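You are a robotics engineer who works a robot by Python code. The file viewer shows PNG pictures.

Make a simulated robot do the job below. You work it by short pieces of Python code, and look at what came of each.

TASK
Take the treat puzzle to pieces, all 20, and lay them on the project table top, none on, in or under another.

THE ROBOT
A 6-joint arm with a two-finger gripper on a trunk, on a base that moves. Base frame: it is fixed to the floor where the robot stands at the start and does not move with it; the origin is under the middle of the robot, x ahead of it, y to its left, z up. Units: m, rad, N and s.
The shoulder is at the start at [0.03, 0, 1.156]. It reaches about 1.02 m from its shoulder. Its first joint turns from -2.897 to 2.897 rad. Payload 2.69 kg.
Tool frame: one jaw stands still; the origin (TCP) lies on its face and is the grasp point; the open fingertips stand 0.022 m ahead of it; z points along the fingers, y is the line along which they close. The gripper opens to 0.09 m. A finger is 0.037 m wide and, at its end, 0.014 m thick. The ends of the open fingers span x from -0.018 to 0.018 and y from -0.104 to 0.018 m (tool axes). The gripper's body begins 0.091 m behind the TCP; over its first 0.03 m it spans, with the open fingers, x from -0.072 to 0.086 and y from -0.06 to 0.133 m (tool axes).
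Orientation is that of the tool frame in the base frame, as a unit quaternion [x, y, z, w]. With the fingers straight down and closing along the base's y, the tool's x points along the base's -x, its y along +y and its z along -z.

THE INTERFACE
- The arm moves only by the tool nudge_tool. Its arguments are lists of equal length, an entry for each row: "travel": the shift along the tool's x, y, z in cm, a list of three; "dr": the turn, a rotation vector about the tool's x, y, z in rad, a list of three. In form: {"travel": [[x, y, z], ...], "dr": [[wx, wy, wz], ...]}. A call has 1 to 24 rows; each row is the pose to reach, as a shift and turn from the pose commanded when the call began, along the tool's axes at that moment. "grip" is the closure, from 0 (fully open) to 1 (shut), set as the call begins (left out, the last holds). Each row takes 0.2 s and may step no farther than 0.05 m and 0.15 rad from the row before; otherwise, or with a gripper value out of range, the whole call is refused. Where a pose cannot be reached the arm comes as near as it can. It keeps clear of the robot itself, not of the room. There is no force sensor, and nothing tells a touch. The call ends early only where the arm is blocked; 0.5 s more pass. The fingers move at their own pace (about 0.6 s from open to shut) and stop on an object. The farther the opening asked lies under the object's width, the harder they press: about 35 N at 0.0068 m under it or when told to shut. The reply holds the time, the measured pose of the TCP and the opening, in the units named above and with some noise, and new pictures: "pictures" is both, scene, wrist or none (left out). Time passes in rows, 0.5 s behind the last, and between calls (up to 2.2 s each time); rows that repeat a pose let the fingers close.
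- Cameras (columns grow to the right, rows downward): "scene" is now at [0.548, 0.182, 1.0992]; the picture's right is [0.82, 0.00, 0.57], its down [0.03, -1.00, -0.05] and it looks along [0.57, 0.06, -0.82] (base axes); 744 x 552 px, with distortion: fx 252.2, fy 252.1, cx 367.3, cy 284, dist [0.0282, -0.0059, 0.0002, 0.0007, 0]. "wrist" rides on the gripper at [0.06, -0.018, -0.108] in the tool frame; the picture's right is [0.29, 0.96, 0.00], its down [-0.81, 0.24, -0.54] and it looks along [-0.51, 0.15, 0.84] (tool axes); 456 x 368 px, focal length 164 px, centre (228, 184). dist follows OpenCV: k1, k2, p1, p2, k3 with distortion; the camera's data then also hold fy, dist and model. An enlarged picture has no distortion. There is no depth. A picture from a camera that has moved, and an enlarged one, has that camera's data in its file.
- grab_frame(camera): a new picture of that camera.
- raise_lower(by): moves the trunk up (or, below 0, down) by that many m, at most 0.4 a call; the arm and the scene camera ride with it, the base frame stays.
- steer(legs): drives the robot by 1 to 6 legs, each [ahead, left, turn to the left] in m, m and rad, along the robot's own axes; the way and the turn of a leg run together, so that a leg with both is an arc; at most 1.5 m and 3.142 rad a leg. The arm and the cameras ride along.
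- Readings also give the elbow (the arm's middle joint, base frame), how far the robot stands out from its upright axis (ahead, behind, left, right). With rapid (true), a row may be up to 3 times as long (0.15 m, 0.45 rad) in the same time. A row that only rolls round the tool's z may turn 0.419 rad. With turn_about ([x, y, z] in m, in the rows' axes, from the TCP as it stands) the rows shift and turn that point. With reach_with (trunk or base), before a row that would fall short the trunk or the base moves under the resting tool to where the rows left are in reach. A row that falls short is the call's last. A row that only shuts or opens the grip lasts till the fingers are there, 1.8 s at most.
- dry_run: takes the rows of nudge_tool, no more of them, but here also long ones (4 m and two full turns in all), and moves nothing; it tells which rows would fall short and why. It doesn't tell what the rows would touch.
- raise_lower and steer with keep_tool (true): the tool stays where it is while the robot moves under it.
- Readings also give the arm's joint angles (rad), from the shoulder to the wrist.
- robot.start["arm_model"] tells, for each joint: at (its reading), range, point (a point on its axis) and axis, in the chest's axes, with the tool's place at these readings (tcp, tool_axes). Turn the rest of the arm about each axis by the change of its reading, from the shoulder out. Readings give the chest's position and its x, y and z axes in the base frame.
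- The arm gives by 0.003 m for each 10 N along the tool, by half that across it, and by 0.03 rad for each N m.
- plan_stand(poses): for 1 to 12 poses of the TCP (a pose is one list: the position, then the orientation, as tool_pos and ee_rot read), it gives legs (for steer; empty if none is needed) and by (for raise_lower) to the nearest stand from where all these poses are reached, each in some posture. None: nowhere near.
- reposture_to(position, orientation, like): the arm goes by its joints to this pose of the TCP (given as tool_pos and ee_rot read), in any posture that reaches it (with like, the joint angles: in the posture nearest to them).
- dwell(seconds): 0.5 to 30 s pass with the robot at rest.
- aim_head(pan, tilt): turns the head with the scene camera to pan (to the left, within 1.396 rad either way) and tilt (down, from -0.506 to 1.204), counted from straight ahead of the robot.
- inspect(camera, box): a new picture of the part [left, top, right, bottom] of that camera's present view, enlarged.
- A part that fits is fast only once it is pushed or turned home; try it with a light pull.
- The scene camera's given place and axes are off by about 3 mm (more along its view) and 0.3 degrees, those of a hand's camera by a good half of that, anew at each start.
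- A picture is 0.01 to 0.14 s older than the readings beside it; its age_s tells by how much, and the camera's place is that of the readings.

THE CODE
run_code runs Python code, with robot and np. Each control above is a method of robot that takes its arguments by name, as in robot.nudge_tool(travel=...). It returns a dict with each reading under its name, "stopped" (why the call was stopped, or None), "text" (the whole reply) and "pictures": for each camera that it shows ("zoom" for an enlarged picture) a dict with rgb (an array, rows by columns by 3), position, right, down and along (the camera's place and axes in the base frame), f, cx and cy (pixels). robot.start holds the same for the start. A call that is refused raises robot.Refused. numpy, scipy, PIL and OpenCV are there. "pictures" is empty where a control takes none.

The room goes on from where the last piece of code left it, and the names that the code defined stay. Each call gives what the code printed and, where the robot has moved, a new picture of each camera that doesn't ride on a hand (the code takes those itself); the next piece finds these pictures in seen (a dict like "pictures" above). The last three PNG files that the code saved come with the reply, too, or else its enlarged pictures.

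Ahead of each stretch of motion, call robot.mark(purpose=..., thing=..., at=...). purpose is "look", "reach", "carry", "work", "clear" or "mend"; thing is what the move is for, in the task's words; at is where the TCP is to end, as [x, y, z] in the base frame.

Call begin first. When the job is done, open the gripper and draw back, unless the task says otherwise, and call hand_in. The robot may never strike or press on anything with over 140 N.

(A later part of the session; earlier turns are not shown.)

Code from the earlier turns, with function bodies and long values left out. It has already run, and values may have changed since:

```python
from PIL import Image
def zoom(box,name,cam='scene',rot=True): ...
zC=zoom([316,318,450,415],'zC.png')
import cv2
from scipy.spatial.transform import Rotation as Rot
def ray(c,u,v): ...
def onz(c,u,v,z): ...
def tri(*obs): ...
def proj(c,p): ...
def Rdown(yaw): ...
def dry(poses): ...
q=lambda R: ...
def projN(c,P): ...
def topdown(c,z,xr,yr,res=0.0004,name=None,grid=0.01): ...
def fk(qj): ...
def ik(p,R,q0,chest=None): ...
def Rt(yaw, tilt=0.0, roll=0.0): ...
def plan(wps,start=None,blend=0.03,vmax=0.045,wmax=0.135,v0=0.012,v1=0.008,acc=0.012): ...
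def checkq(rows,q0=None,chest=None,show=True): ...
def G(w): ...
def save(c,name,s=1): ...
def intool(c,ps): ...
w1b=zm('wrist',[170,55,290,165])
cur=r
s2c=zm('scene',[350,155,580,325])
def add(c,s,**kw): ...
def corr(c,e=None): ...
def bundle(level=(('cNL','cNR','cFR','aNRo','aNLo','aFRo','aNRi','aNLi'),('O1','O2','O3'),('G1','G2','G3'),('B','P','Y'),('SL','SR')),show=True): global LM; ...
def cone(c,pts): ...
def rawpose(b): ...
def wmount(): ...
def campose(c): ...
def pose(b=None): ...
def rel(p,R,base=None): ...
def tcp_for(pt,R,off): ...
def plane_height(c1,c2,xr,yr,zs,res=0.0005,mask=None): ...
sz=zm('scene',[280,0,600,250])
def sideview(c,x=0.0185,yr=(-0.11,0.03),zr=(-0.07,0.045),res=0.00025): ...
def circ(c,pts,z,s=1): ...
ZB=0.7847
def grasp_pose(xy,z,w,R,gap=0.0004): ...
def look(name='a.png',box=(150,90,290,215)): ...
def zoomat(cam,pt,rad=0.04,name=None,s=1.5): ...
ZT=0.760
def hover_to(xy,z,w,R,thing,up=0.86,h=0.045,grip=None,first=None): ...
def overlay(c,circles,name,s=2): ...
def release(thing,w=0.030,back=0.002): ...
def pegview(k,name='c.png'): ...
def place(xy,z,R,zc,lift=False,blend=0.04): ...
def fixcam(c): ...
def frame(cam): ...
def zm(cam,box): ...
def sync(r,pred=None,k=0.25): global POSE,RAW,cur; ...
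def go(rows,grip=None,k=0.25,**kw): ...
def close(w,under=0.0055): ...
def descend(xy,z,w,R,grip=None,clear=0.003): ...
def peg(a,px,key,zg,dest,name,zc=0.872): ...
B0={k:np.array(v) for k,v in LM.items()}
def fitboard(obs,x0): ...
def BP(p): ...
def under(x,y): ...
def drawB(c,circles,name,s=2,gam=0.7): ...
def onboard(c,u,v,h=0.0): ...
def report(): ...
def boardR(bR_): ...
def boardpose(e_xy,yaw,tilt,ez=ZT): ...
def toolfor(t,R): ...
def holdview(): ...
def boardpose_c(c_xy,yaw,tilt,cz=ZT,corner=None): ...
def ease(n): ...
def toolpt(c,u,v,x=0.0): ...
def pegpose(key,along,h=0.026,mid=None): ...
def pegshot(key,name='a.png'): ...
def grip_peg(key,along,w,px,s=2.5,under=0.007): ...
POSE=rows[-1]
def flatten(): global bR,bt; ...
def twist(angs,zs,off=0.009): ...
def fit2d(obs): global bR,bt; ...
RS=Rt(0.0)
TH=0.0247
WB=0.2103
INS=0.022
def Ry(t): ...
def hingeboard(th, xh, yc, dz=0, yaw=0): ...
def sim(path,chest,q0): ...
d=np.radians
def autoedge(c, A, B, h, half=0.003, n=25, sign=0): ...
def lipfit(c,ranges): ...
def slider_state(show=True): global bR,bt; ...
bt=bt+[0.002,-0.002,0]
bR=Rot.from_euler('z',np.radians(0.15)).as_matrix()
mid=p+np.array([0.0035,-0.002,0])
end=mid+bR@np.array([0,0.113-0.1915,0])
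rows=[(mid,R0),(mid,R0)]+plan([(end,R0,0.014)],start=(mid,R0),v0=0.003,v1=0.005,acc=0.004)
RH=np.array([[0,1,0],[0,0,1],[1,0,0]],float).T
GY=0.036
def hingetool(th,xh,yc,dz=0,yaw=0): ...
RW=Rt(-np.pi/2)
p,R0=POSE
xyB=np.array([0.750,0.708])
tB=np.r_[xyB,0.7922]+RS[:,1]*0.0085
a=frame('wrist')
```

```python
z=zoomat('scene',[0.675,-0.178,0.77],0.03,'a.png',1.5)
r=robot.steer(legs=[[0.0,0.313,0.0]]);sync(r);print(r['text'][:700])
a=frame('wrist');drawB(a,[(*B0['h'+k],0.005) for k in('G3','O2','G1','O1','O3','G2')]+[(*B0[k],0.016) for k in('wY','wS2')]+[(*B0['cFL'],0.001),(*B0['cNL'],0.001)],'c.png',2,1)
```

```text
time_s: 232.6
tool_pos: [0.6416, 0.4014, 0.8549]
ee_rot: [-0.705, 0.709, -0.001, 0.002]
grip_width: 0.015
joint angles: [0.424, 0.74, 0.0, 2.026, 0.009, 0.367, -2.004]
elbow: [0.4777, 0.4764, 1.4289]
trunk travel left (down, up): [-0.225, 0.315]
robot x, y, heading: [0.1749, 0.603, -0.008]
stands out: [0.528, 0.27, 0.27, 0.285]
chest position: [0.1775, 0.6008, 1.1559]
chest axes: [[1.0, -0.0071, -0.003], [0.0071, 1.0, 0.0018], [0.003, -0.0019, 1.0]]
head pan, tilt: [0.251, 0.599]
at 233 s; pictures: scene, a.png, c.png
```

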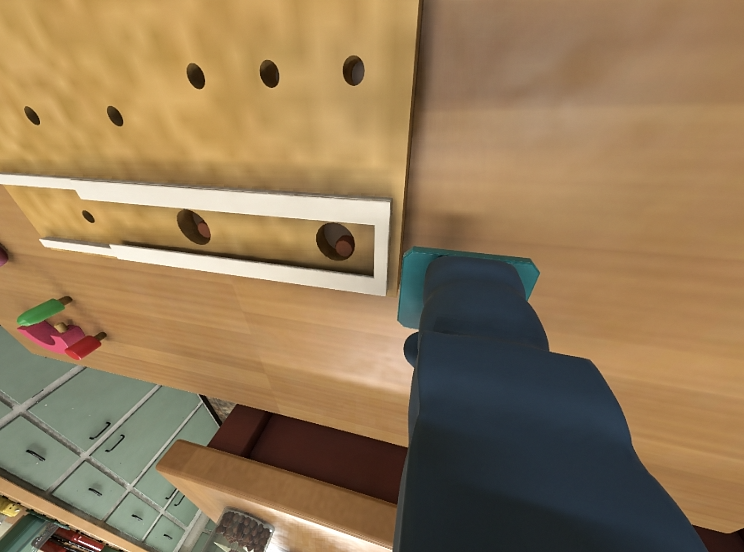

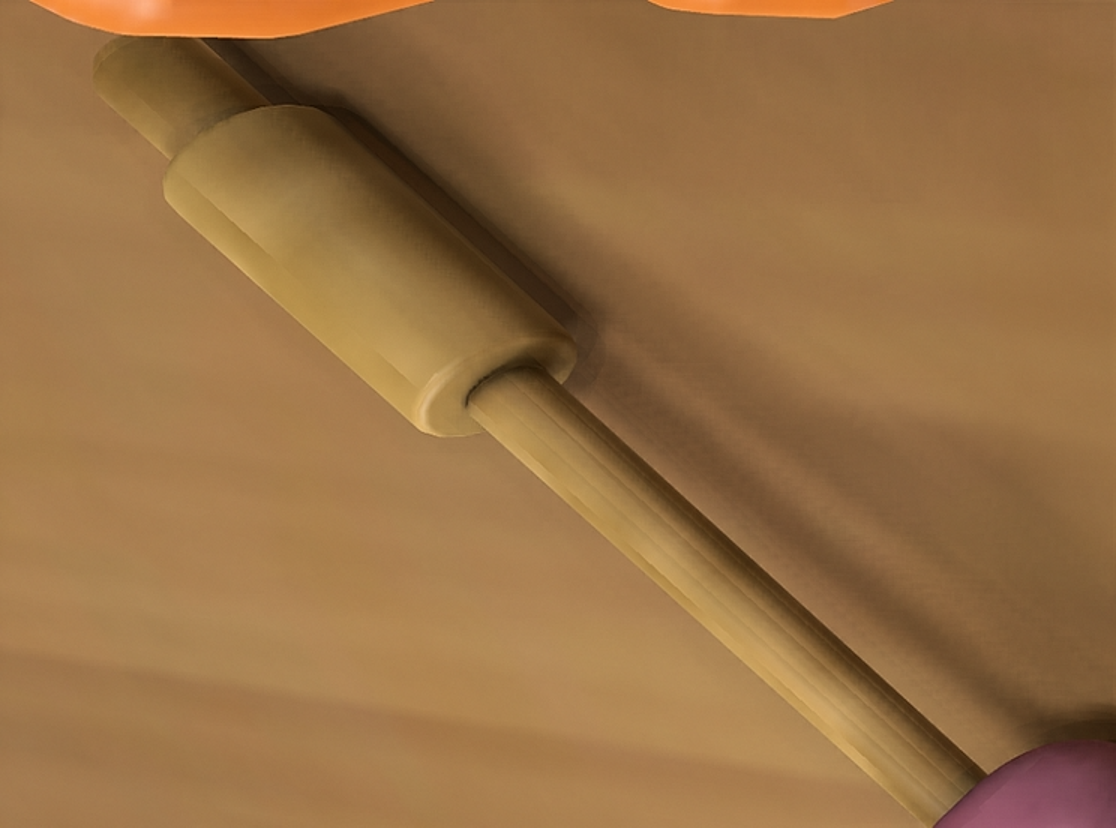

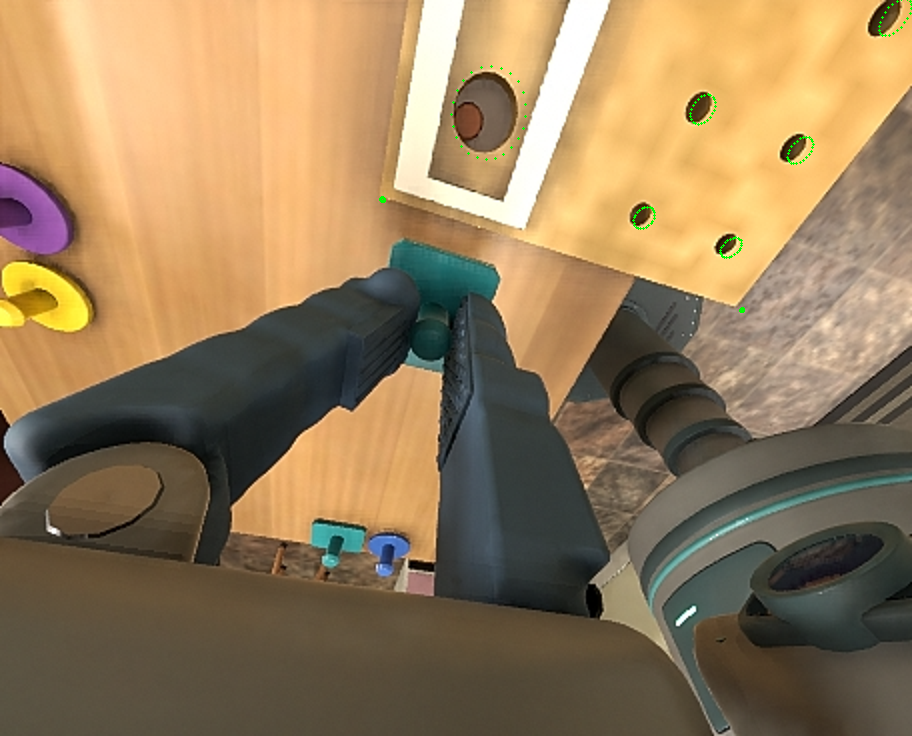

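```python
cand=[]
for n,v in list(globals().items()):
    if isinstance(v,dict) and 'rgb' in v and 'position' in v:
        cand.append((n,v))
for n,v in cand:
    try:
        o=[]
        for nm,pt in (('orig',[0.7774,0.0771,0.8135]),('now',[0.678,-0.176,0.769])):
            uv=proj(v,pt);q=np.array(pt)-v['position'];H,Wd=v['rgb'].shape[:2]
            if q@v['along']>0 and 0<uv[0]<Wd and 0<uv[1]<H: o.append((nm,uv.round().tolist(),'mm/px',round(1000*(q@v['along'])/v['f'],2)))
        if o: print(n,np.round(v['position'],3),o)
    except Exception as e: print(n,e)
```

```text
z [0.583 0.07  0.934] [('now', [407.0, 274.0], 'mm/px', np.float64(0.15))]
zC [0.548 0.182 1.099] [('orig', [389.0, 315.0], 'mm/px', np.float64(0.26))]
wA [0.437 0.044 1.117] [('orig', [196.0, 209.0], 'mm/px', np.float64(0.65))]
S0 [0.548 0.182 1.099] [('orig', [386.0, 373.0], 'mm/px', np.float64(1.42))]
W0 [0.437 0.044 1.117] [('orig', [203.0, 229.0], 'mm/px', np.float64(2.66)), ('now', [108.0, 165.0], 'mm/px', np.float64(2.34))]
zAll [0.548 0.182 1.099] [('orig', [405.0, 469.0], 'mm/px', np.float64(0.7))]
fA [0.437 0.044 1.117] [('orig', [105.0, 277.0], 'mm/px', np.float64(0.9))]
fB [0.437 0.044 1.117] [('orig', [374.0, 256.0], 'mm/px', np.float64(1.45)), ('now', [199.0, 137.0], 'mm/px', np.float64(1.27))]
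W1 [ 0.734 -0.086  0.967] [('orig', [221.0, 88.0], 'mm/px', np.float64(1.2))]
w1a [ 0.734 -0.086  0.967] [('orig', [219.0, 169.0], 'mm/px', np.float64(0.56))]
w1b [ 0.734 -0.086  0.967] [('orig', [197.0, 111.0], 'mm/px', np.float64(0.36))]
S2 [ 0.668 -0.021  0.974] [('orig', [392.0, 234.0], 'mm/px', np.float64(0.84))]
W2 [ 0.733 -0.087  0.968] [('orig', [220.0, 88.0], 'mm/px', np.float64(1.21))]
s2c [ 0.668 -0.021  0.974] [('orig', [142.0, 255.0], 'mm/px', np.float64(0.26))]
b [0.579 0.152 0.894] [('orig', [297.0, 429.0], 'mm/px', np.float64(0.76)), ('now', [34.0, 246.0], 'mm/px', np.float64(0.88))]
W [0.628 0.247 1.004] [('orig', [67.0, 165.0], 'mm/px', np.float64(1.28))]
S [0.666 0.326 0.974] [('orig', [519.0, 424.0], 'mm/px', np.float64(0.98)), ('now', [401.0, 459.0], 'mm/px', np.float64(1.76))]
sz [ 0.673 -0.097  0.906] [('now', [441.0, 353.0], 'mm/px', np.float64(0.23))]
wf [ 0.748 -0.128  0.953] [('now', [386.0, 96.0], 'mm/px', np.float64(0.49))]
a2 [0.715 0.024 0.966] [('orig', [391.0, 240.0], 'mm/px', np.float64(0.33))]
s [0.669 0.325 0.898] [('now', [474.0, 357.0], 'mm/px', np.float64(0.3))]
sA [ 0.533 -0.173  0.906] [('now', [457.0, 31.0], 'mm/px', np.float64(0.3))]
sB [ 0.533 -0.173  0.906] [('now', [77.0, 477.0], 'mm/px', np.float64(0.38))]
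w2 [0.736 0.257 0.966] [('orig', [358.0, 285.0], 'mm/px', np.float64(0.74)), ('now', [229.0, 337.0], 'mm/px', np.float64(1.35))]
s1 [ 0.542 -0.221  0.962] [('now', [546.0, 207.0], 'mm/px', np.float64(0.49))]
w3 [0.736 0.257 0.966] [('now', [239.0, 302.0], 'mm/px', np.float64(0.62))]
zr [ 0.793 -0.132  0.906] [('orig', [382.0, 319.0], 'mm/px', np.float64(0.27))]
a0 [ 0.84  -0.002  0.918] [('orig', [338.0, 367.0], 'mm/px', np.float64(0.29))]
zc [ 0.631 -0.087  0.94 ] [('now', [258.0, 197.0], 'mm/px', np.float64(0.19))]
at 233 s; pictures: none, as the robot has not moved
```

```python
def crop(c,uv,h,s):
    u,v=[int(x) for x in uv];im=Image.fromarray(c['rgb']).crop((u-h,v-h,u+h,v+h));return im.resize((s,s),Image.BICUBIC)
ims=[crop(zC,(389,315),70,560),crop(s2c,(142,255),70,560),crop(w1b,(197,111),50,560),crop(z,(330,260),70,560)]
M=Image.new('RGB',(1120,1120))
for i,im in enumerate(ims): M.paste(im,((i%2)*560,(i//2)*560))
M.save('a.png');save(zC,'b.png',1.5);save(sz,'c.png',1.5)
```

```text
at 233 s; pictures: a.png, b.png, c.png
```

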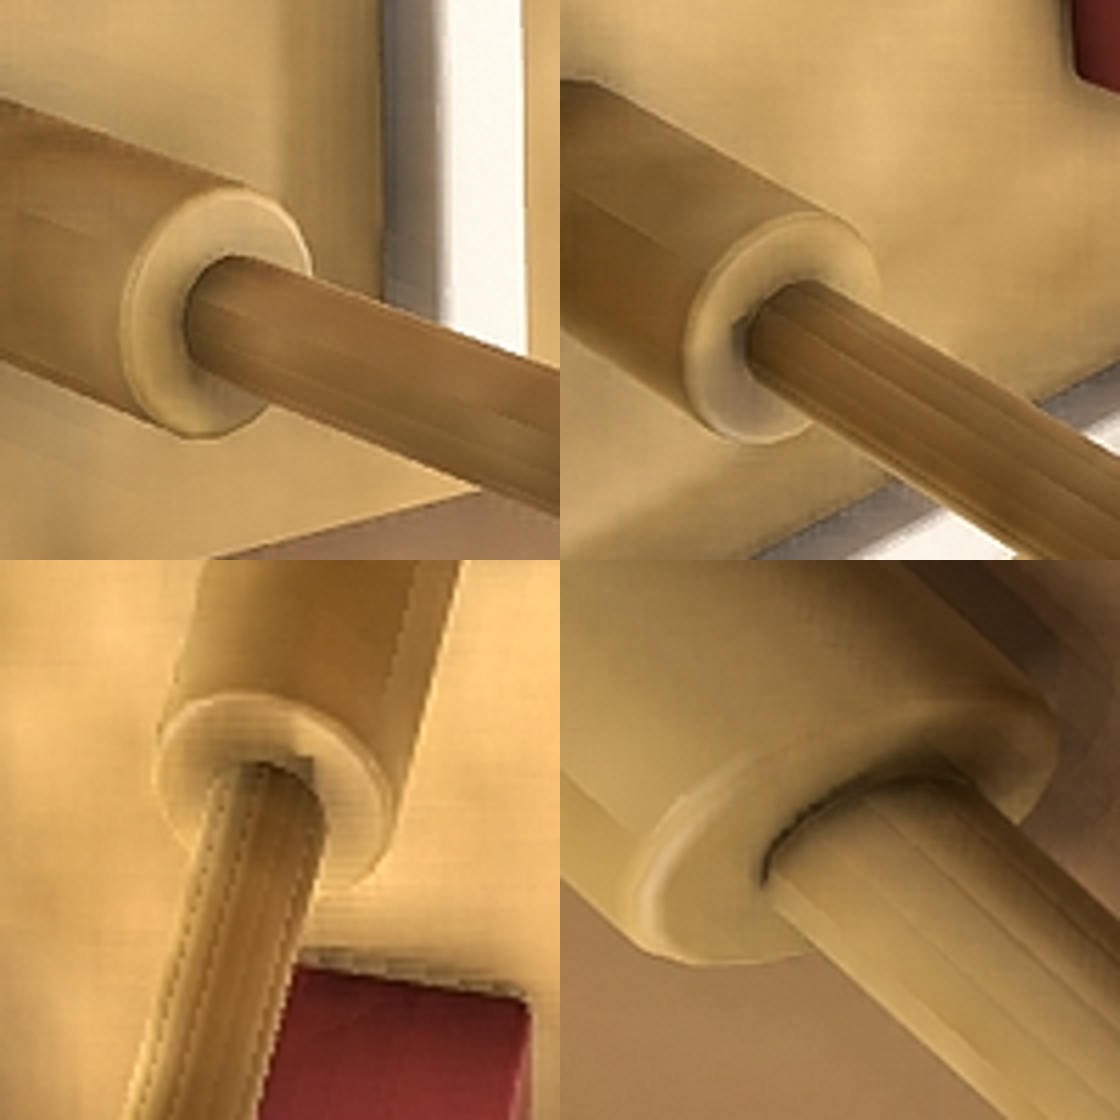

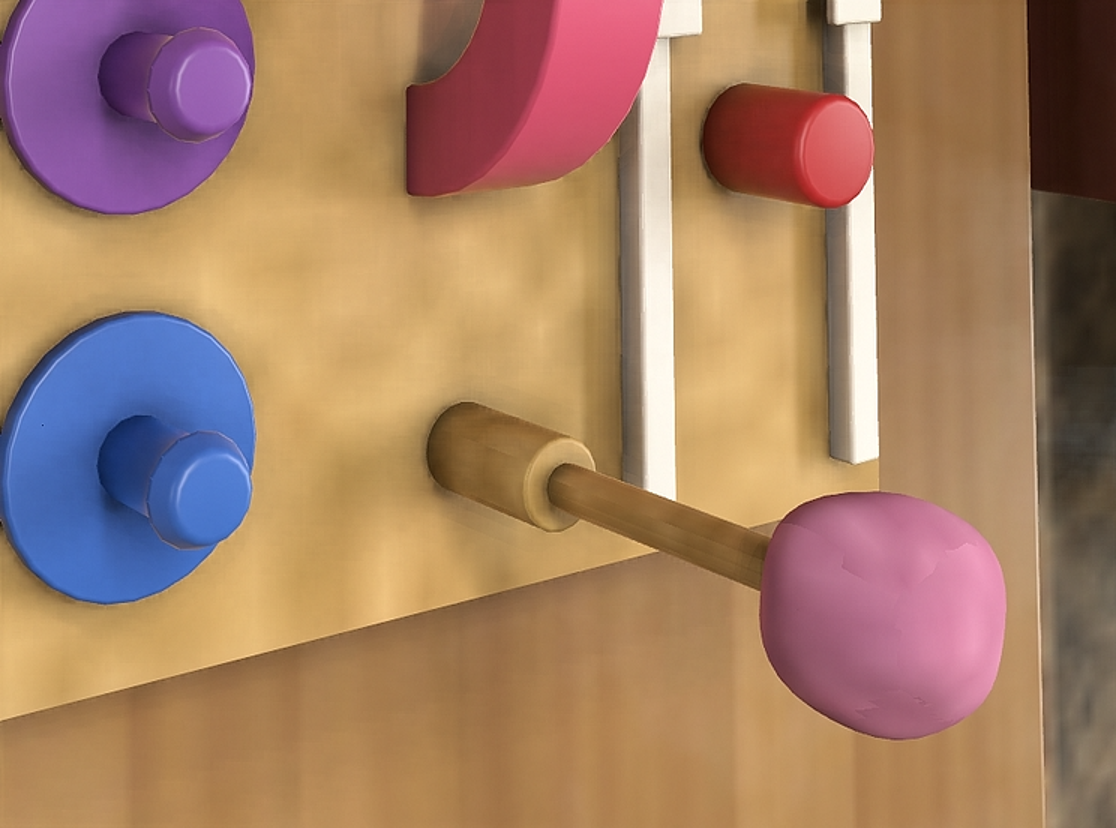

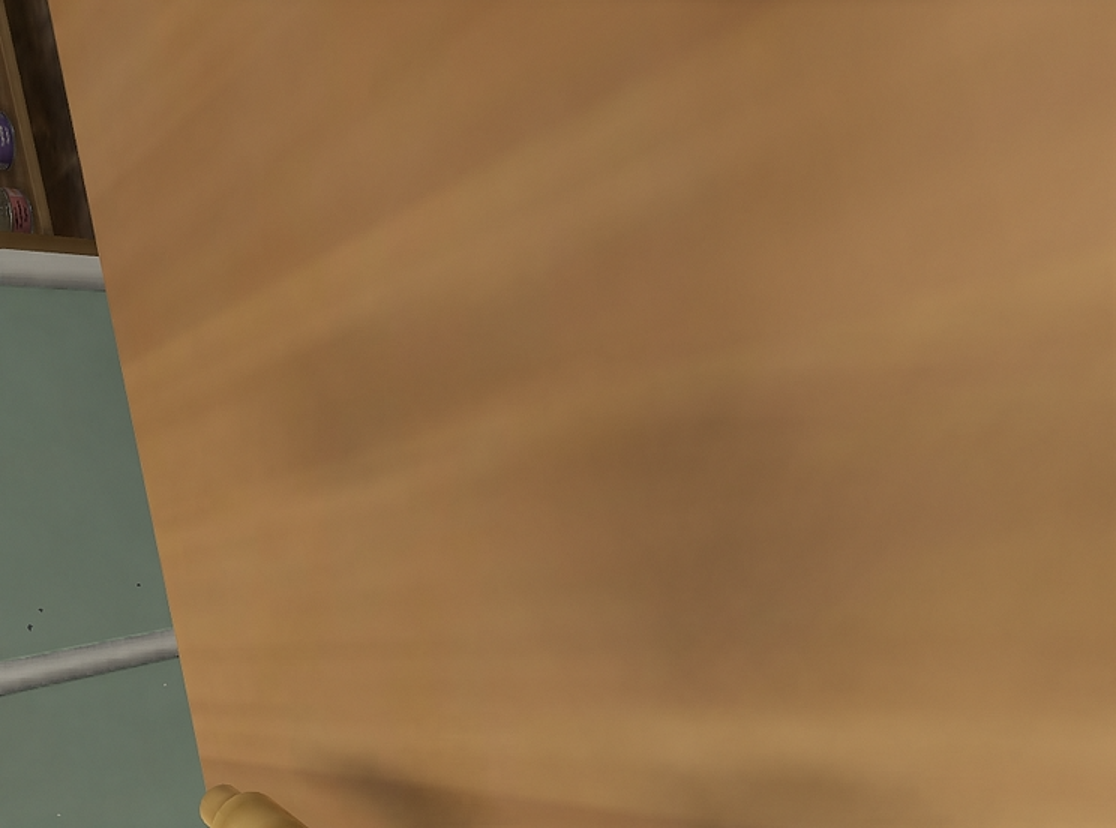

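```python
print('slider A knob',onz(corr(a),330/2,560/2,0.791),'lid knob',onz(corr(a),384/2,570/2,0.7932))
p,R0=POSE
robot.mark(purpose='carry',thing='second slider of the treat puzzle',at=tB.tolist())
rows=plan([([*tB[:2],0.852],RS),(tB+[0,0,0.012],RS),(tB,RS,0.007)],blend=[0.03,0.005],v0=0.014,v1=0.003,wmax=0.145)
checkq(rows);print([r_[0].round(3).tolist() for r_ in rows[-6:]])
go(rows)
look('a.png');a=frame('wrist');save(a,'b.png',2)
```

```text
slider A knob [0.6853 0.706  0.791 ] lid knob [0.6302 0.7053 0.7932]
n 15 max step 0.21 
 min [-0.2166  0.7477  0.      1.7102 -0.0047  0.3708 -1.903   0.    ] 
 max [0.3904 0.9799 0.     2.0198 0.0065 0.5109 0.2136 0.    ] 
 end [-0.2165  0.9799  0.      1.7102 -0.0047  0.4518  0.2136  0.    ]
[[0.733, 0.667, 0.852], [0.743, 0.696, 0.852], [0.75, 0.716, 0.834], [0.75, 0.716, 0.81], [0.75, 0.716, 0.799], [0.75, 0.716, 0.792]]
t 236.1 n 15 pos [0.7497 0.7171 0.7906] err mm [-0.3  0.6 -1.6] rot [-0.002 -0.002 -0.003] w 0.015 stopped None
at 236 s; pictures: scene, a.png, b.png
```

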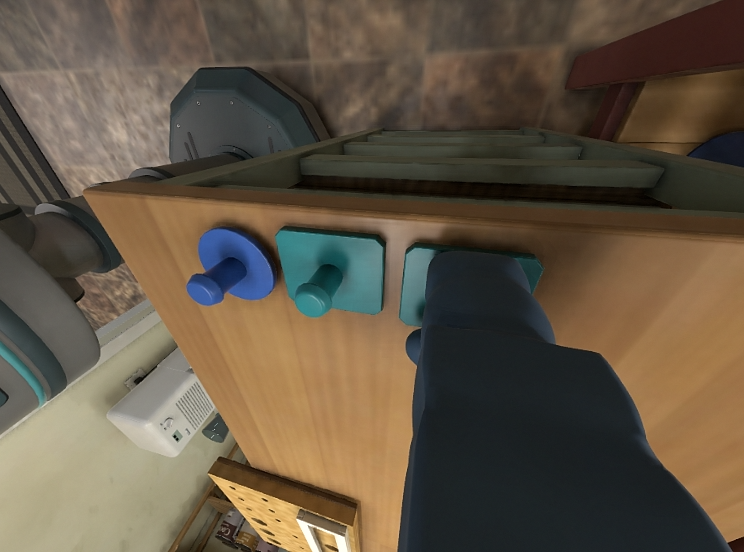

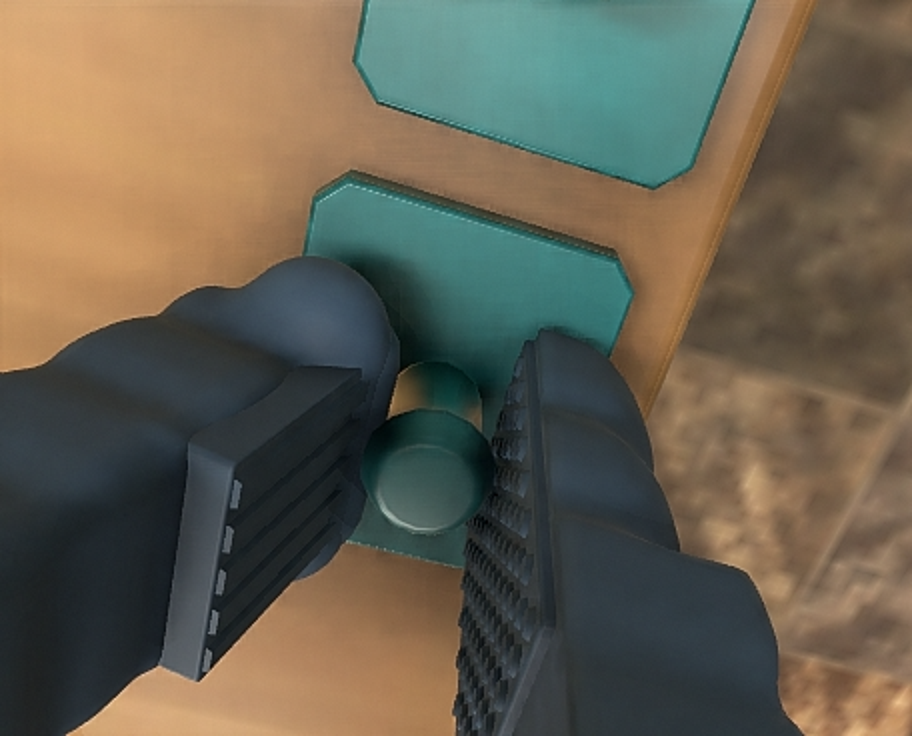

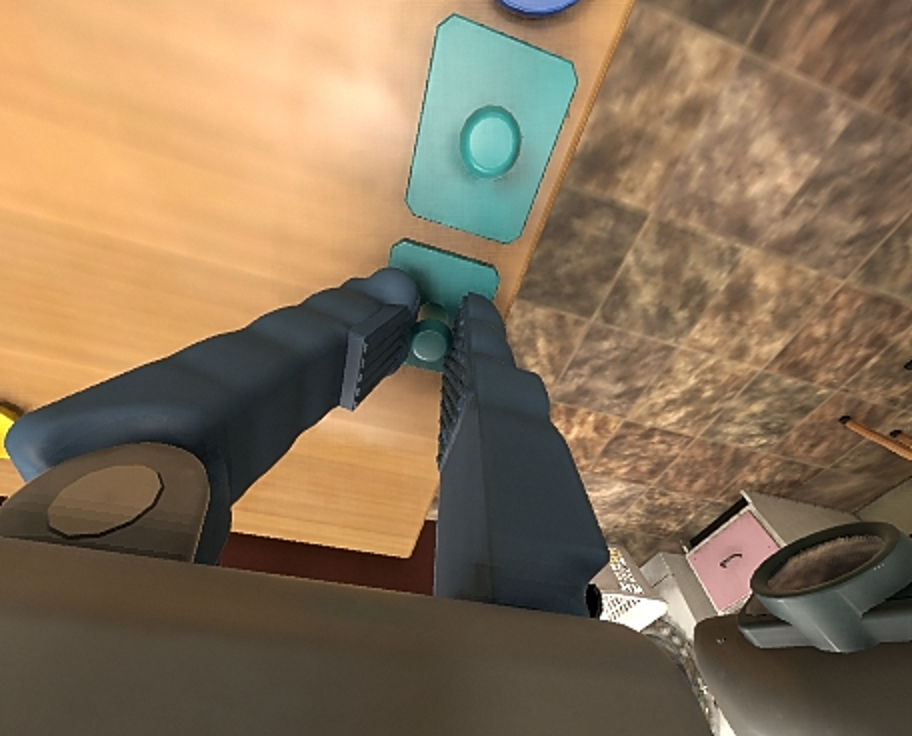

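```python
release('second slider of the treat puzzle',back=0.0035)
look('a.png')
from scipy.interpolate import PchipInterpolator
def wfk(q):
    c=np.array(cur['chest position']);Rc=np.array(cur['chest axes']).T;p,R=fk(q);return Rc@p+c,Rc@R
def jointpath(keys,q0=None,start=None,vmax=0.046,wmax=0.14,jmax=0.25,v0=0.3,v1=0.25,acc=0.3):
    p0,R0=start or POSE
    q,_=ik(p0,R0,np.array(q0 if q0 is not None else cur['joint angles'],float));Q=[q]
    for k in keys:
        q,e=ik(k[0],k[1],k[2] if len(k)>2 else q);assert e<0.002,e;Q.append(q)
    Q=np.array(Q);s=np.r_[0,np.cumsum(np.linalg.norm(np.diff(Q,axis=0),axis=1)**0.7)]
    f=PchipInterpolator(s,Q);u=np.linspace(0,s[-1],600);QQ=f(u);PP=[wfk(q) for q in QQ]
    ds=np.array([max(np.linalg.norm(PP[i+1][0]-PP[i][0])/vmax,Rot.from_matrix(PP[i+1][1]@PP[i][1].T).magnitude()/wmax,np.abs(QQ[i+1]-QQ[i]).max()/jmax) for i in range(599)])+1e-9
    v=np.ones(600);v[0]=v0;v[-1]=v1
    for i in range(1,600): v[i]=min(v[i],np.sqrt(v[i-1]**2+2*acc*ds[i-1]))
    for i in range(598,-1,-1): v[i]=min(v[i],np.sqrt(v[i+1]**2+2*acc*ds[i]))
    T=np.r_[0,np.cumsum(ds/(0.5*(v[1:]+v[:-1])))];N=int(np.ceil(T[-1]))
    qs=f(np.interp(np.linspace(0,T[-1],N+1)[1:],T,u));rows=[wfk(q) for q in qs];rows[-1]=(np.array(keys[-1][0],float),keys[-1][1])
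    return rows,qs
# rough hull of the gripper, tool axes
HULL=np.array([[x,y,z] for x in(-0.02,0.02) for y,z in((0.018,0.022),(0,0.022),(-0.04,0.019),(-0.068,0.012),(-0.085,-0.05))]+[[x,y,z] for x in(-0.072,0.086) for y in(-0.06,0.133) for z in(-0.09,-0.17)])
def lowest(rows):
    out=[]
    for p,R in rows:
        P=p+HULL@R.T;m=P[:,0]>0.475;out.append(round(P[m,2].min(),3) if m.any() else None)
    return out
def dry(rows):
    T=[rel(p,R) for p,R in rows];return robot.dry_run(travel=[t[0] for t in T],dr=[t[1] for t in T])['text']
XE=0.4825;YB=0.198
pre=np.array([XE-0.045,YB+GY,ZB+0.005]);p,R0=POSE
rows,qs=jointpath([(p+[0,0.002,0.05],R0),([0.70,0.66,0.885],Rt(-0.25)),(pre,RH,np.array([1.57,1.46,0,1.89,1.57,1.57,-1.79]))])
print(len(rows));L=lowest(rows)
for (p_,R_),q,l in zip(rows,qs,L): print(p_.round(3),R_[:,2].round(2),q.round(2),l)
print(dry(rows[:24]))
```

```text
t 237.9 n 2 pos [0.7498 0.7186 0.7924] err mm [-0.2 -1.5  0.6] rot [-0.002 -0.002 -0.003] w 0.0298 stopped None
26
[0.751 0.721 0.812] [-0. -0. -1.] [-0.22  0.94  0.    1.72 -0.    0.48  0.22] 0.79
[0.75  0.722 0.845] [ 0. -0. -1.] [-0.22  0.87  0.    1.75 -0.    0.52  0.22] 0.822
[0.728 0.701 0.873] [ 0.01  0.   -1.  ] [-0.19  0.77  0.    1.86 -0.    0.49  0.29] 0.851
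[0.701 0.667 0.885] [ 0. -0. -1.] [-0.14  0.71  0.    1.96  0.    0.47  0.36] 0.862
[0.7   0.623 0.884] [-0.01  0.01 -1.  ] [-0.04  0.71  0.    1.97  0.02  0.48  0.35] 0.862
[0.69 0.58 0.88] [-0.05  0.04 -1.  ] [0.06 0.72 0.   1.97 0.07 0.51 0.29] 0.857
[0.672 0.539 0.874] [-0.1   0.1  -0.99] [0.17 0.73 0.   1.97 0.15 0.56 0.2 ] 0.85
[0.648 0.504 0.866] [-0.14  0.19 -0.97] [0.29 0.76 0.   1.96 0.25 0.62 0.08] 0.84
[0.624 0.479 0.858] [-0.15  0.3  -0.94] [ 0.4   0.79  0.    1.96  0.35  0.69 -0.04] 0.828
[0.603 0.46  0.851] [-0.14  0.42 -0.9 ] [ 0.51  0.83  0.    1.96  0.45  0.76 -0.17] 0.818
[0.585 0.447 0.846] [-0.09  0.53 -0.84] [ 0.6   0.87  0.    1.95  0.55  0.82 -0.3 ] 0.806
[0.572 0.435 0.841] [-0.02  0.62 -0.78] [ 0.7   0.91  0.    1.95  0.64  0.88 -0.42] 0.795
[0.562 0.425 0.838] [ 0.07  0.69 -0.72] [ 0.78  0.95  0.    1.95  0.73  0.95 -0.54] 0.786
[0.554 0.413 0.835] [ 0.17  0.74 -0.64] [ 0.87  0.99  0.    1.94  0.81  1.01 -0.66] 0.778
[0.548 0.401 0.833] [ 0.29  0.77 -0.57] [ 0.94  1.03  0.    1.94  0.89  1.06 -0.77] 0.772
[0.542 0.388 0.831] [ 0.4   0.77 -0.5 ] [ 1.02  1.07  0.    1.93  0.97  1.12 -0.88] 0.766
[0.536 0.372 0.829] [ 0.51  0.74 -0.43] [ 1.09  1.12  0.    1.93  1.04  1.18 -0.99] 0.761
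[0.53  0.356 0.826] [ 0.62  0.7  -0.36] [ 1.16  1.16  0.    1.92  1.11  1.23 -1.09] 0.756
[0.522 0.339 0.823] [ 0.72  0.63 -0.29] [ 1.22  1.2   0.    1.92  1.18  1.28 -1.2 ] 0.752
[0.513 0.321 0.82 ] [ 0.8   0.55 -0.23] [ 1.29  1.24  0.    1.92  1.25  1.33 -1.3 ] 0.748
[0.502 0.302 0.815] [ 0.87  0.46 -0.18] [ 1.35  1.29  0.    1.91  1.31  1.38 -1.4 ] 0.744
[0.489 0.284 0.81 ] [ 0.93  0.35 -0.13] [ 1.41  1.33  0.    1.91  1.37  1.43 -1.49] 0.739
[0.474 0.266 0.804] [ 0.97  0.24 -0.08] [ 1.47  1.37  0.    1.9   1.44  1.47 -1.59] 0.734
[0.458 0.25  0.798] [ 0.99  0.13 -0.04] [ 1.52  1.41  0.    1.9   1.49  1.52 -1.68] 0.756
[0.445 0.24  0.793] [ 1.    0.05 -0.01] [ 1.56  1.44  0.    1.9   1.53  1.55 -1.74] None
[0.438 0.234 0.79 ] [1. 0. 0.] [ 1.58  1.46  0.    1.89  1.55  1.57 -1.78] None
every row is in reach
at 238 s; pictures: scene, a.png
```

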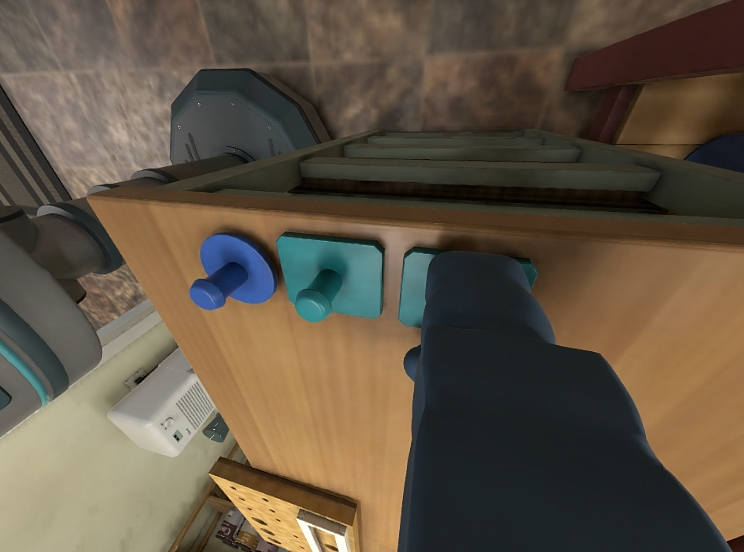

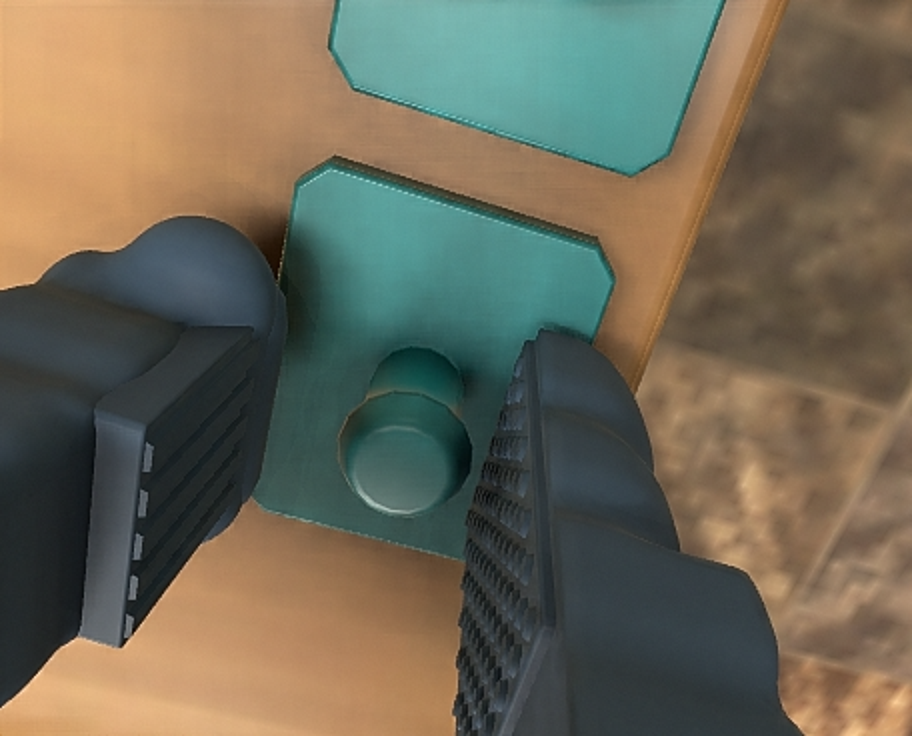

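```python
Rv=rows[15][1];qv=qs[15]
rows,qs=jointpath([(p+[0,0.002,0.05],R0),([0.70,0.66,0.895],Rt(-0.25)),([0.475,0.375,0.885],Rv,qv),(pre,RH,np.array([1.57,1.46,0,1.89,1.57,1.57,-1.79]))],vmax=0.048,wmax=0.146,v0=0.35,v1=0.3,acc=0.4)
print(len(rows));L=lowest(rows)
for (p_,R_),q,l in zip(rows,qs,L): print(p_.round(3),R_[:,2].round(2),q.round(2),l)
print(dry(rows[:24]))
```

```text
25
[0.751 0.722 0.817] [-0.01 -0.   -1.  ] [-0.22  0.93  0.    1.73 -0.    0.49  0.22] 0.795
[0.747 0.718 0.859] [ 0.02  0.   -1.  ] [-0.22  0.83  0.    1.78 -0.    0.51  0.24] 0.837
[0.722 0.691 0.887] [ 0.02  0.   -1.  ] [-0.18  0.73  0.    1.9  -0.    0.5   0.32] 0.865
[0.698 0.653 0.894] [-0.01  0.   -1.  ] [-0.11  0.69  0.    1.97  0.    0.49  0.36] 0.872
[0.682 0.609 0.887] [-0.06  0.01 -1.  ] [-0.01  0.69  0.    1.99  0.03  0.51  0.32] 0.864
[0.661 0.567 0.881] [-0.12  0.05 -0.99] [0.09 0.7  0.   2.01 0.08 0.55 0.24] 0.856
[0.635 0.529 0.875] [-0.17  0.12 -0.98] [0.21 0.72 0.   2.02 0.14 0.6  0.15] 0.849
[0.604 0.493 0.87 ] [-0.21  0.21 -0.95] [0.33 0.74 0.   2.03 0.21 0.66 0.04] 0.843
[0.573 0.464 0.867] [-0.22  0.33 -0.92] [ 0.47  0.76  0.    2.04  0.29  0.73 -0.09] 0.837
[0.545 0.444 0.867] [-0.2   0.45 -0.87] [ 0.6   0.78  0.    2.04  0.37  0.8  -0.21] 0.833
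[0.523 0.429 0.868] [-0.13  0.56 -0.82] [ 0.72  0.8   0.    2.05  0.45  0.87 -0.33] 0.828
[0.505 0.416 0.871] [-0.04  0.65 -0.76] [ 0.83  0.83  0.    2.05  0.53  0.93 -0.45] 0.83
[0.492 0.405 0.874] [ 0.06  0.72 -0.69] [ 0.93  0.85  0.    2.05  0.61  0.99 -0.57] 0.831
[0.483 0.395 0.879] [ 0.18  0.76 -0.63] [ 1.02  0.88  0.    2.06  0.68  1.05 -0.68] 0.854
[0.477 0.384 0.882] [ 0.31  0.77 -0.56] [ 1.1   0.91  0.    2.06  0.76  1.11 -0.79] 0.86
[0.475 0.373 0.885] [ 0.43  0.76 -0.48] [ 1.18  0.94  0.    2.06  0.84  1.16 -0.9 ] 0.866
[0.473 0.36  0.886] [ 0.54  0.73 -0.41] [ 1.24  0.98  0.    2.05  0.92  1.21 -1.01] 0.869
[0.472 0.344 0.883] [ 0.65  0.68 -0.34] [ 1.31  1.02  0.    2.04  1.    1.27 -1.12] 0.835
[0.47  0.326 0.877] [ 0.75  0.6  -0.27] [ 1.36  1.08  0.    2.03  1.08  1.31 -1.22] 0.83
[0.466 0.308 0.868] [ 0.83  0.52 -0.21] [ 1.42  1.14  0.    2.01  1.17  1.36 -1.32] 0.822
[0.461 0.289 0.856] [ 0.9   0.41 -0.15] [ 1.46  1.2   0.    1.99  1.25  1.41 -1.42] 0.811
[0.455 0.27  0.841] [ 0.95  0.3  -0.09] [ 1.51  1.27  0.    1.96  1.34  1.46 -1.53] 0.836
[0.448 0.253 0.822] [ 0.98  0.17 -0.05] [ 1.54  1.35  0.    1.94  1.43  1.5  -1.63] None
[0.441 0.24  0.802] [ 1.    0.06 -0.02] [ 1.57  1.42  0.    1.91  1.51  1.54 -1.72] None
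[0.438 0.234 0.79 ] [1. 0. 0.] [ 1.58  1.46  0.    1.89  1.55  1.57 -1.78] None
every row is in reach
at 238 s; pictures: scene
```

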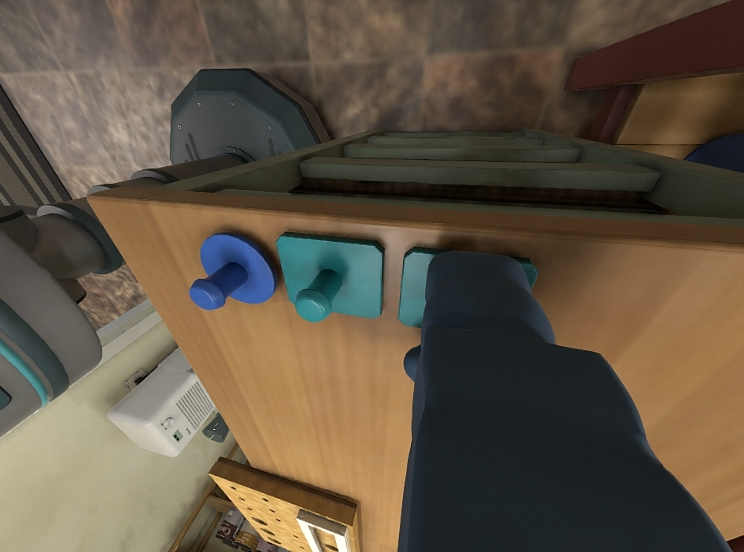

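```python
rows,qs=jointpath([(p+[0,0.002,0.05],R0),([0.70,0.66,0.89],Rt(-0.25)),([0.475,0.375,0.885],Rv,qv),(pre,RH,np.array([1.57,1.46,0,1.89,1.57,1.57,-1.79]))],vmax=0.049,wmax=0.149,v0=0.35,v1=0.35,acc=0.5)
print(len(rows),lowest(rows),rows[0][0],rows[1][0])
allr=[POSE]+rows
print(max(np.linalg.norm(a_[0]-b_[0]) for a_,b_ in zip(allr,allr[1:])),max(Rot.from_matrix(a_[1]@b_[1].T).magnitude() for a_,b_ in zip(allr,allr[1:])))
if len(rows)<=24:
    robot.mark(purpose='reach',thing='board of the treat puzzle',at=[XE+INS,YB+GY,ZB])
    go(rows,grip=G(0.040))
    print(cur['joint angles'])
    a=frame('wrist');save(a,'a.png',2);b=frame('scene');save(b,'b.png',1.5)
```

```text
24 [np.float64(0.798), np.float64(0.842), np.float64(0.865), np.float64(0.865), np.float64(0.857), np.float64(0.849), np.float64(0.843), np.float64(0.837), np.float64(0.832), np.float64(0.828), np.float64(0.828), np.float64(0.829), np.float64(0.851), np.float64(0.857), np.float64(0.864), np.float64(0.868), np.float64(0.837), np.float64(0.832), np.float64(0.825), np.float64(0.815), np.float64(0.802), np.float64(0.824), None, None] [0.7504 0.7217 0.8206] [0.7434 0.714  0.8647]
0.04833170225825642 0.14697101755561143
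t 243.7 n 24 pos [0.4389 0.2312 0.7898] err mm [ 1.4 -2.8  0.1] rot [-0.002  0.003  0.004] w 0.0399 stopped None
[1.574, 1.45, 0.0, 1.901, 1.555, 1.567, -1.785]
at 244 s; pictures: scene, a.png, b.png
```

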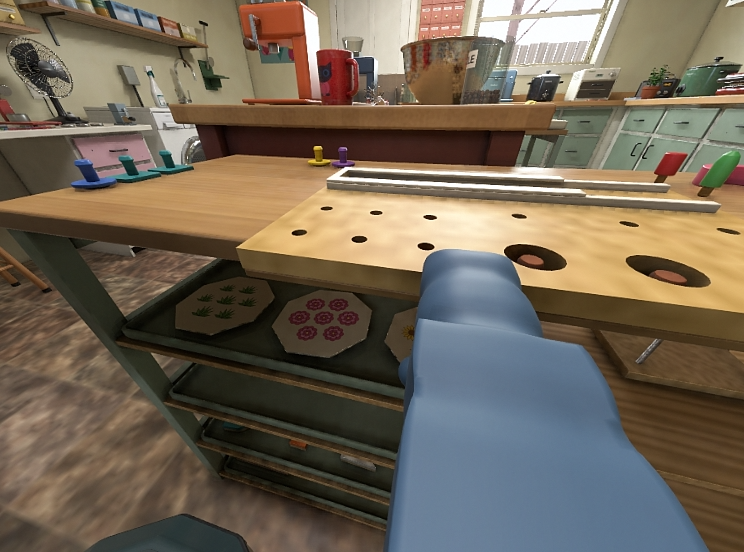

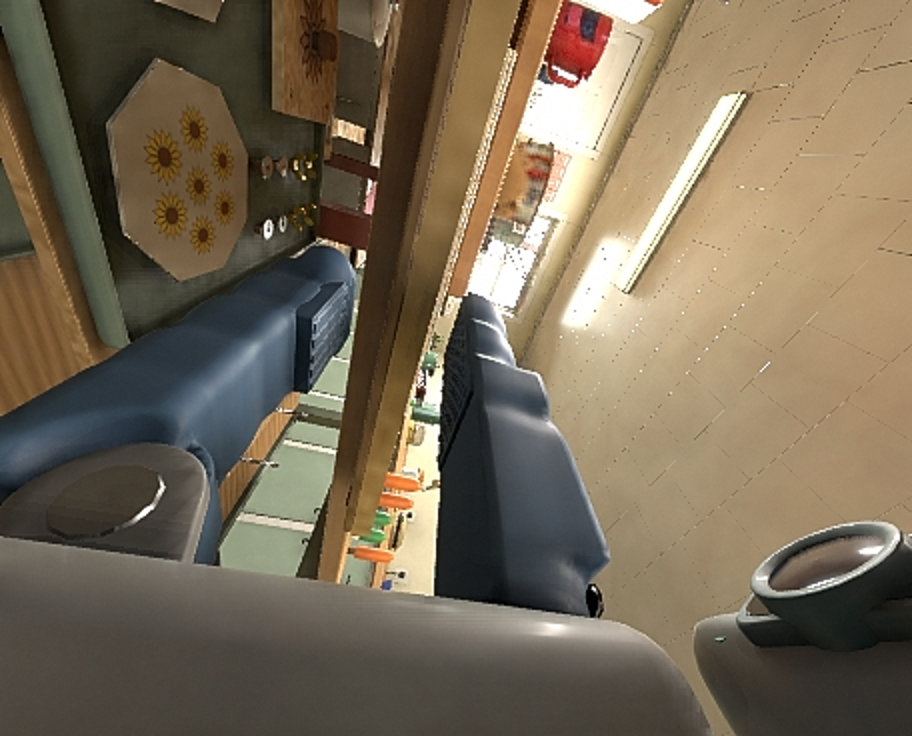

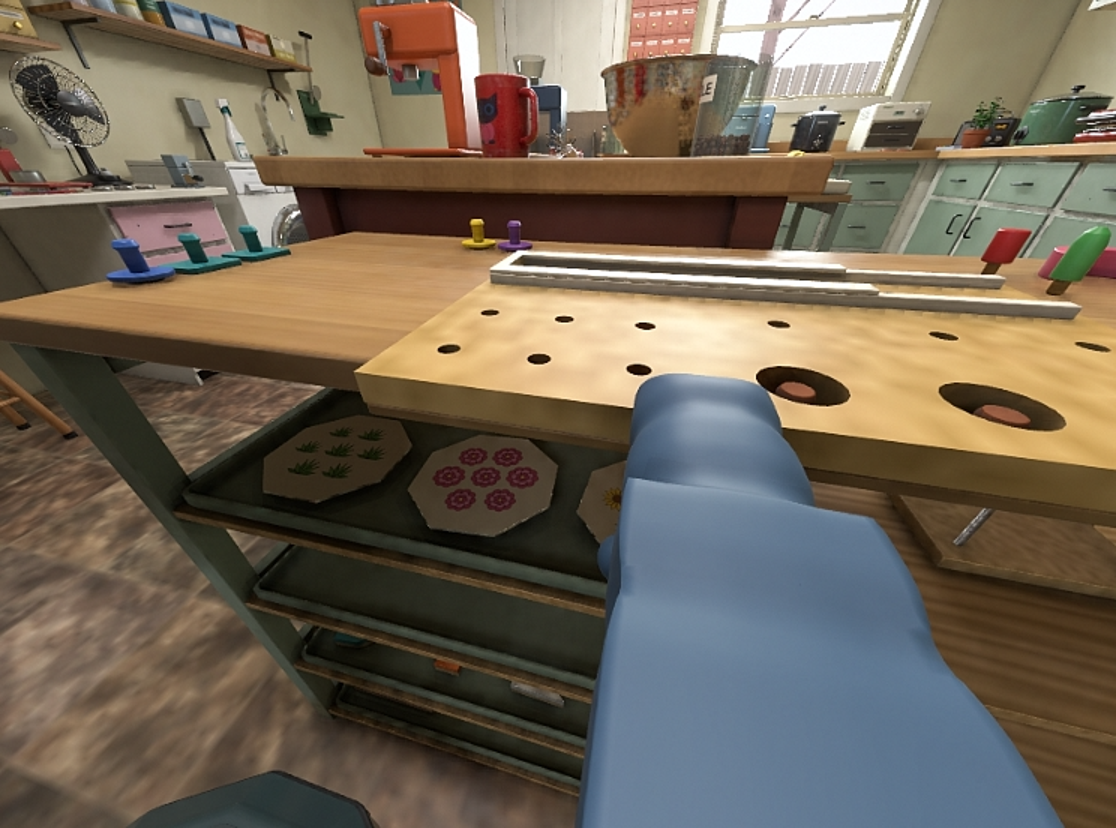

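```python
fit2d([(b,1.5,k_,uv) for k_,uv in dict(cNL=(355,372),hO1=(449,348),hG1=(539,358),hO2=(639,369),wY=(803,386),wP=(1001,406),hG2=(489,312),hO3=(564,319),hG3=(645,325),hA2=(779,324),hA1=(940,336)).items()])
z=zm('wrist',(150,90,290,215))
def drawlines(c,lines,name,s=2,gam=0.8):
    im=np.array(Image.fromarray(c['rgb']).resize((int(c['rgb'].shape[1]*s),int(c['rgb'].shape[0]*s)),Image.BICUBIC));im=(255*(im/255.)**gam).astype(np.uint8)
    for A,B in lines:
        P=np.linspace(A,B,40);cc=corr(c);ok=(P-cc['position'])@cc['along']>0.02
        for u,v in projN(cc,P[ok])*s:
            if abs(u)<5000 and abs(v)<5000: cv2.circle(im,(int(round(u)),int(round(v))),1,(0,255,0),-1)
    Image.fromarray(im).save(name)
def edges(): return [(BP(B0['cNL']),BP(B0['cNR'])),(BP(B0['cNL'])-bR[:,2]*TH,BP(B0['cNR'])-bR[:,2]*TH)]
TE=[(np.array([0.532,0.7,ZT]),np.array([0.532,-0.3,ZT]))]
drawlines(z,edges(),'a.png');drawlines(b,edges()+TE,'b.png',1.5,1)
z2=zoomat('scene',BP(B0['cNL'])+[0.01,-0.02,-0.012],0.04,'c.png',1.5);report()
```

```text
res [[-4.1, -1.9], [-2.1, -0.8], [-0.3, -1.1], [1.5, -1.7], [0.4, -4.0], [2.2, -4.8], [-1.2, 0.4], [-0.3, -0.3], [0.1, -0.0], [-0.3, -0.5], [2.0, -1.4]]
was [0.5864 0.1984 0.7846] 0.15 now [0.5837 0.2003] 0.4868056718847508
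[0.5837 0.2003 0.7846] n [0. 0. 1.] tilt deg 8.537736462515939e-07 yaw 0.4868056718847508
cNL [0.4762 0.3687 0.7846] bottom [0.4762 0.3687 0.7601]
cNR [0.4812 0.0286 0.7846] bottom [0.4812 0.0286 0.7601]
cFL [0.6863 0.372  0.7847] bottom [0.6863 0.372  0.7602]
cFR [0.6913 0.0319 0.7846] bottom [0.6913 0.0319 0.7601]
at 244 s; pictures: a.png, b.png, c.png
```

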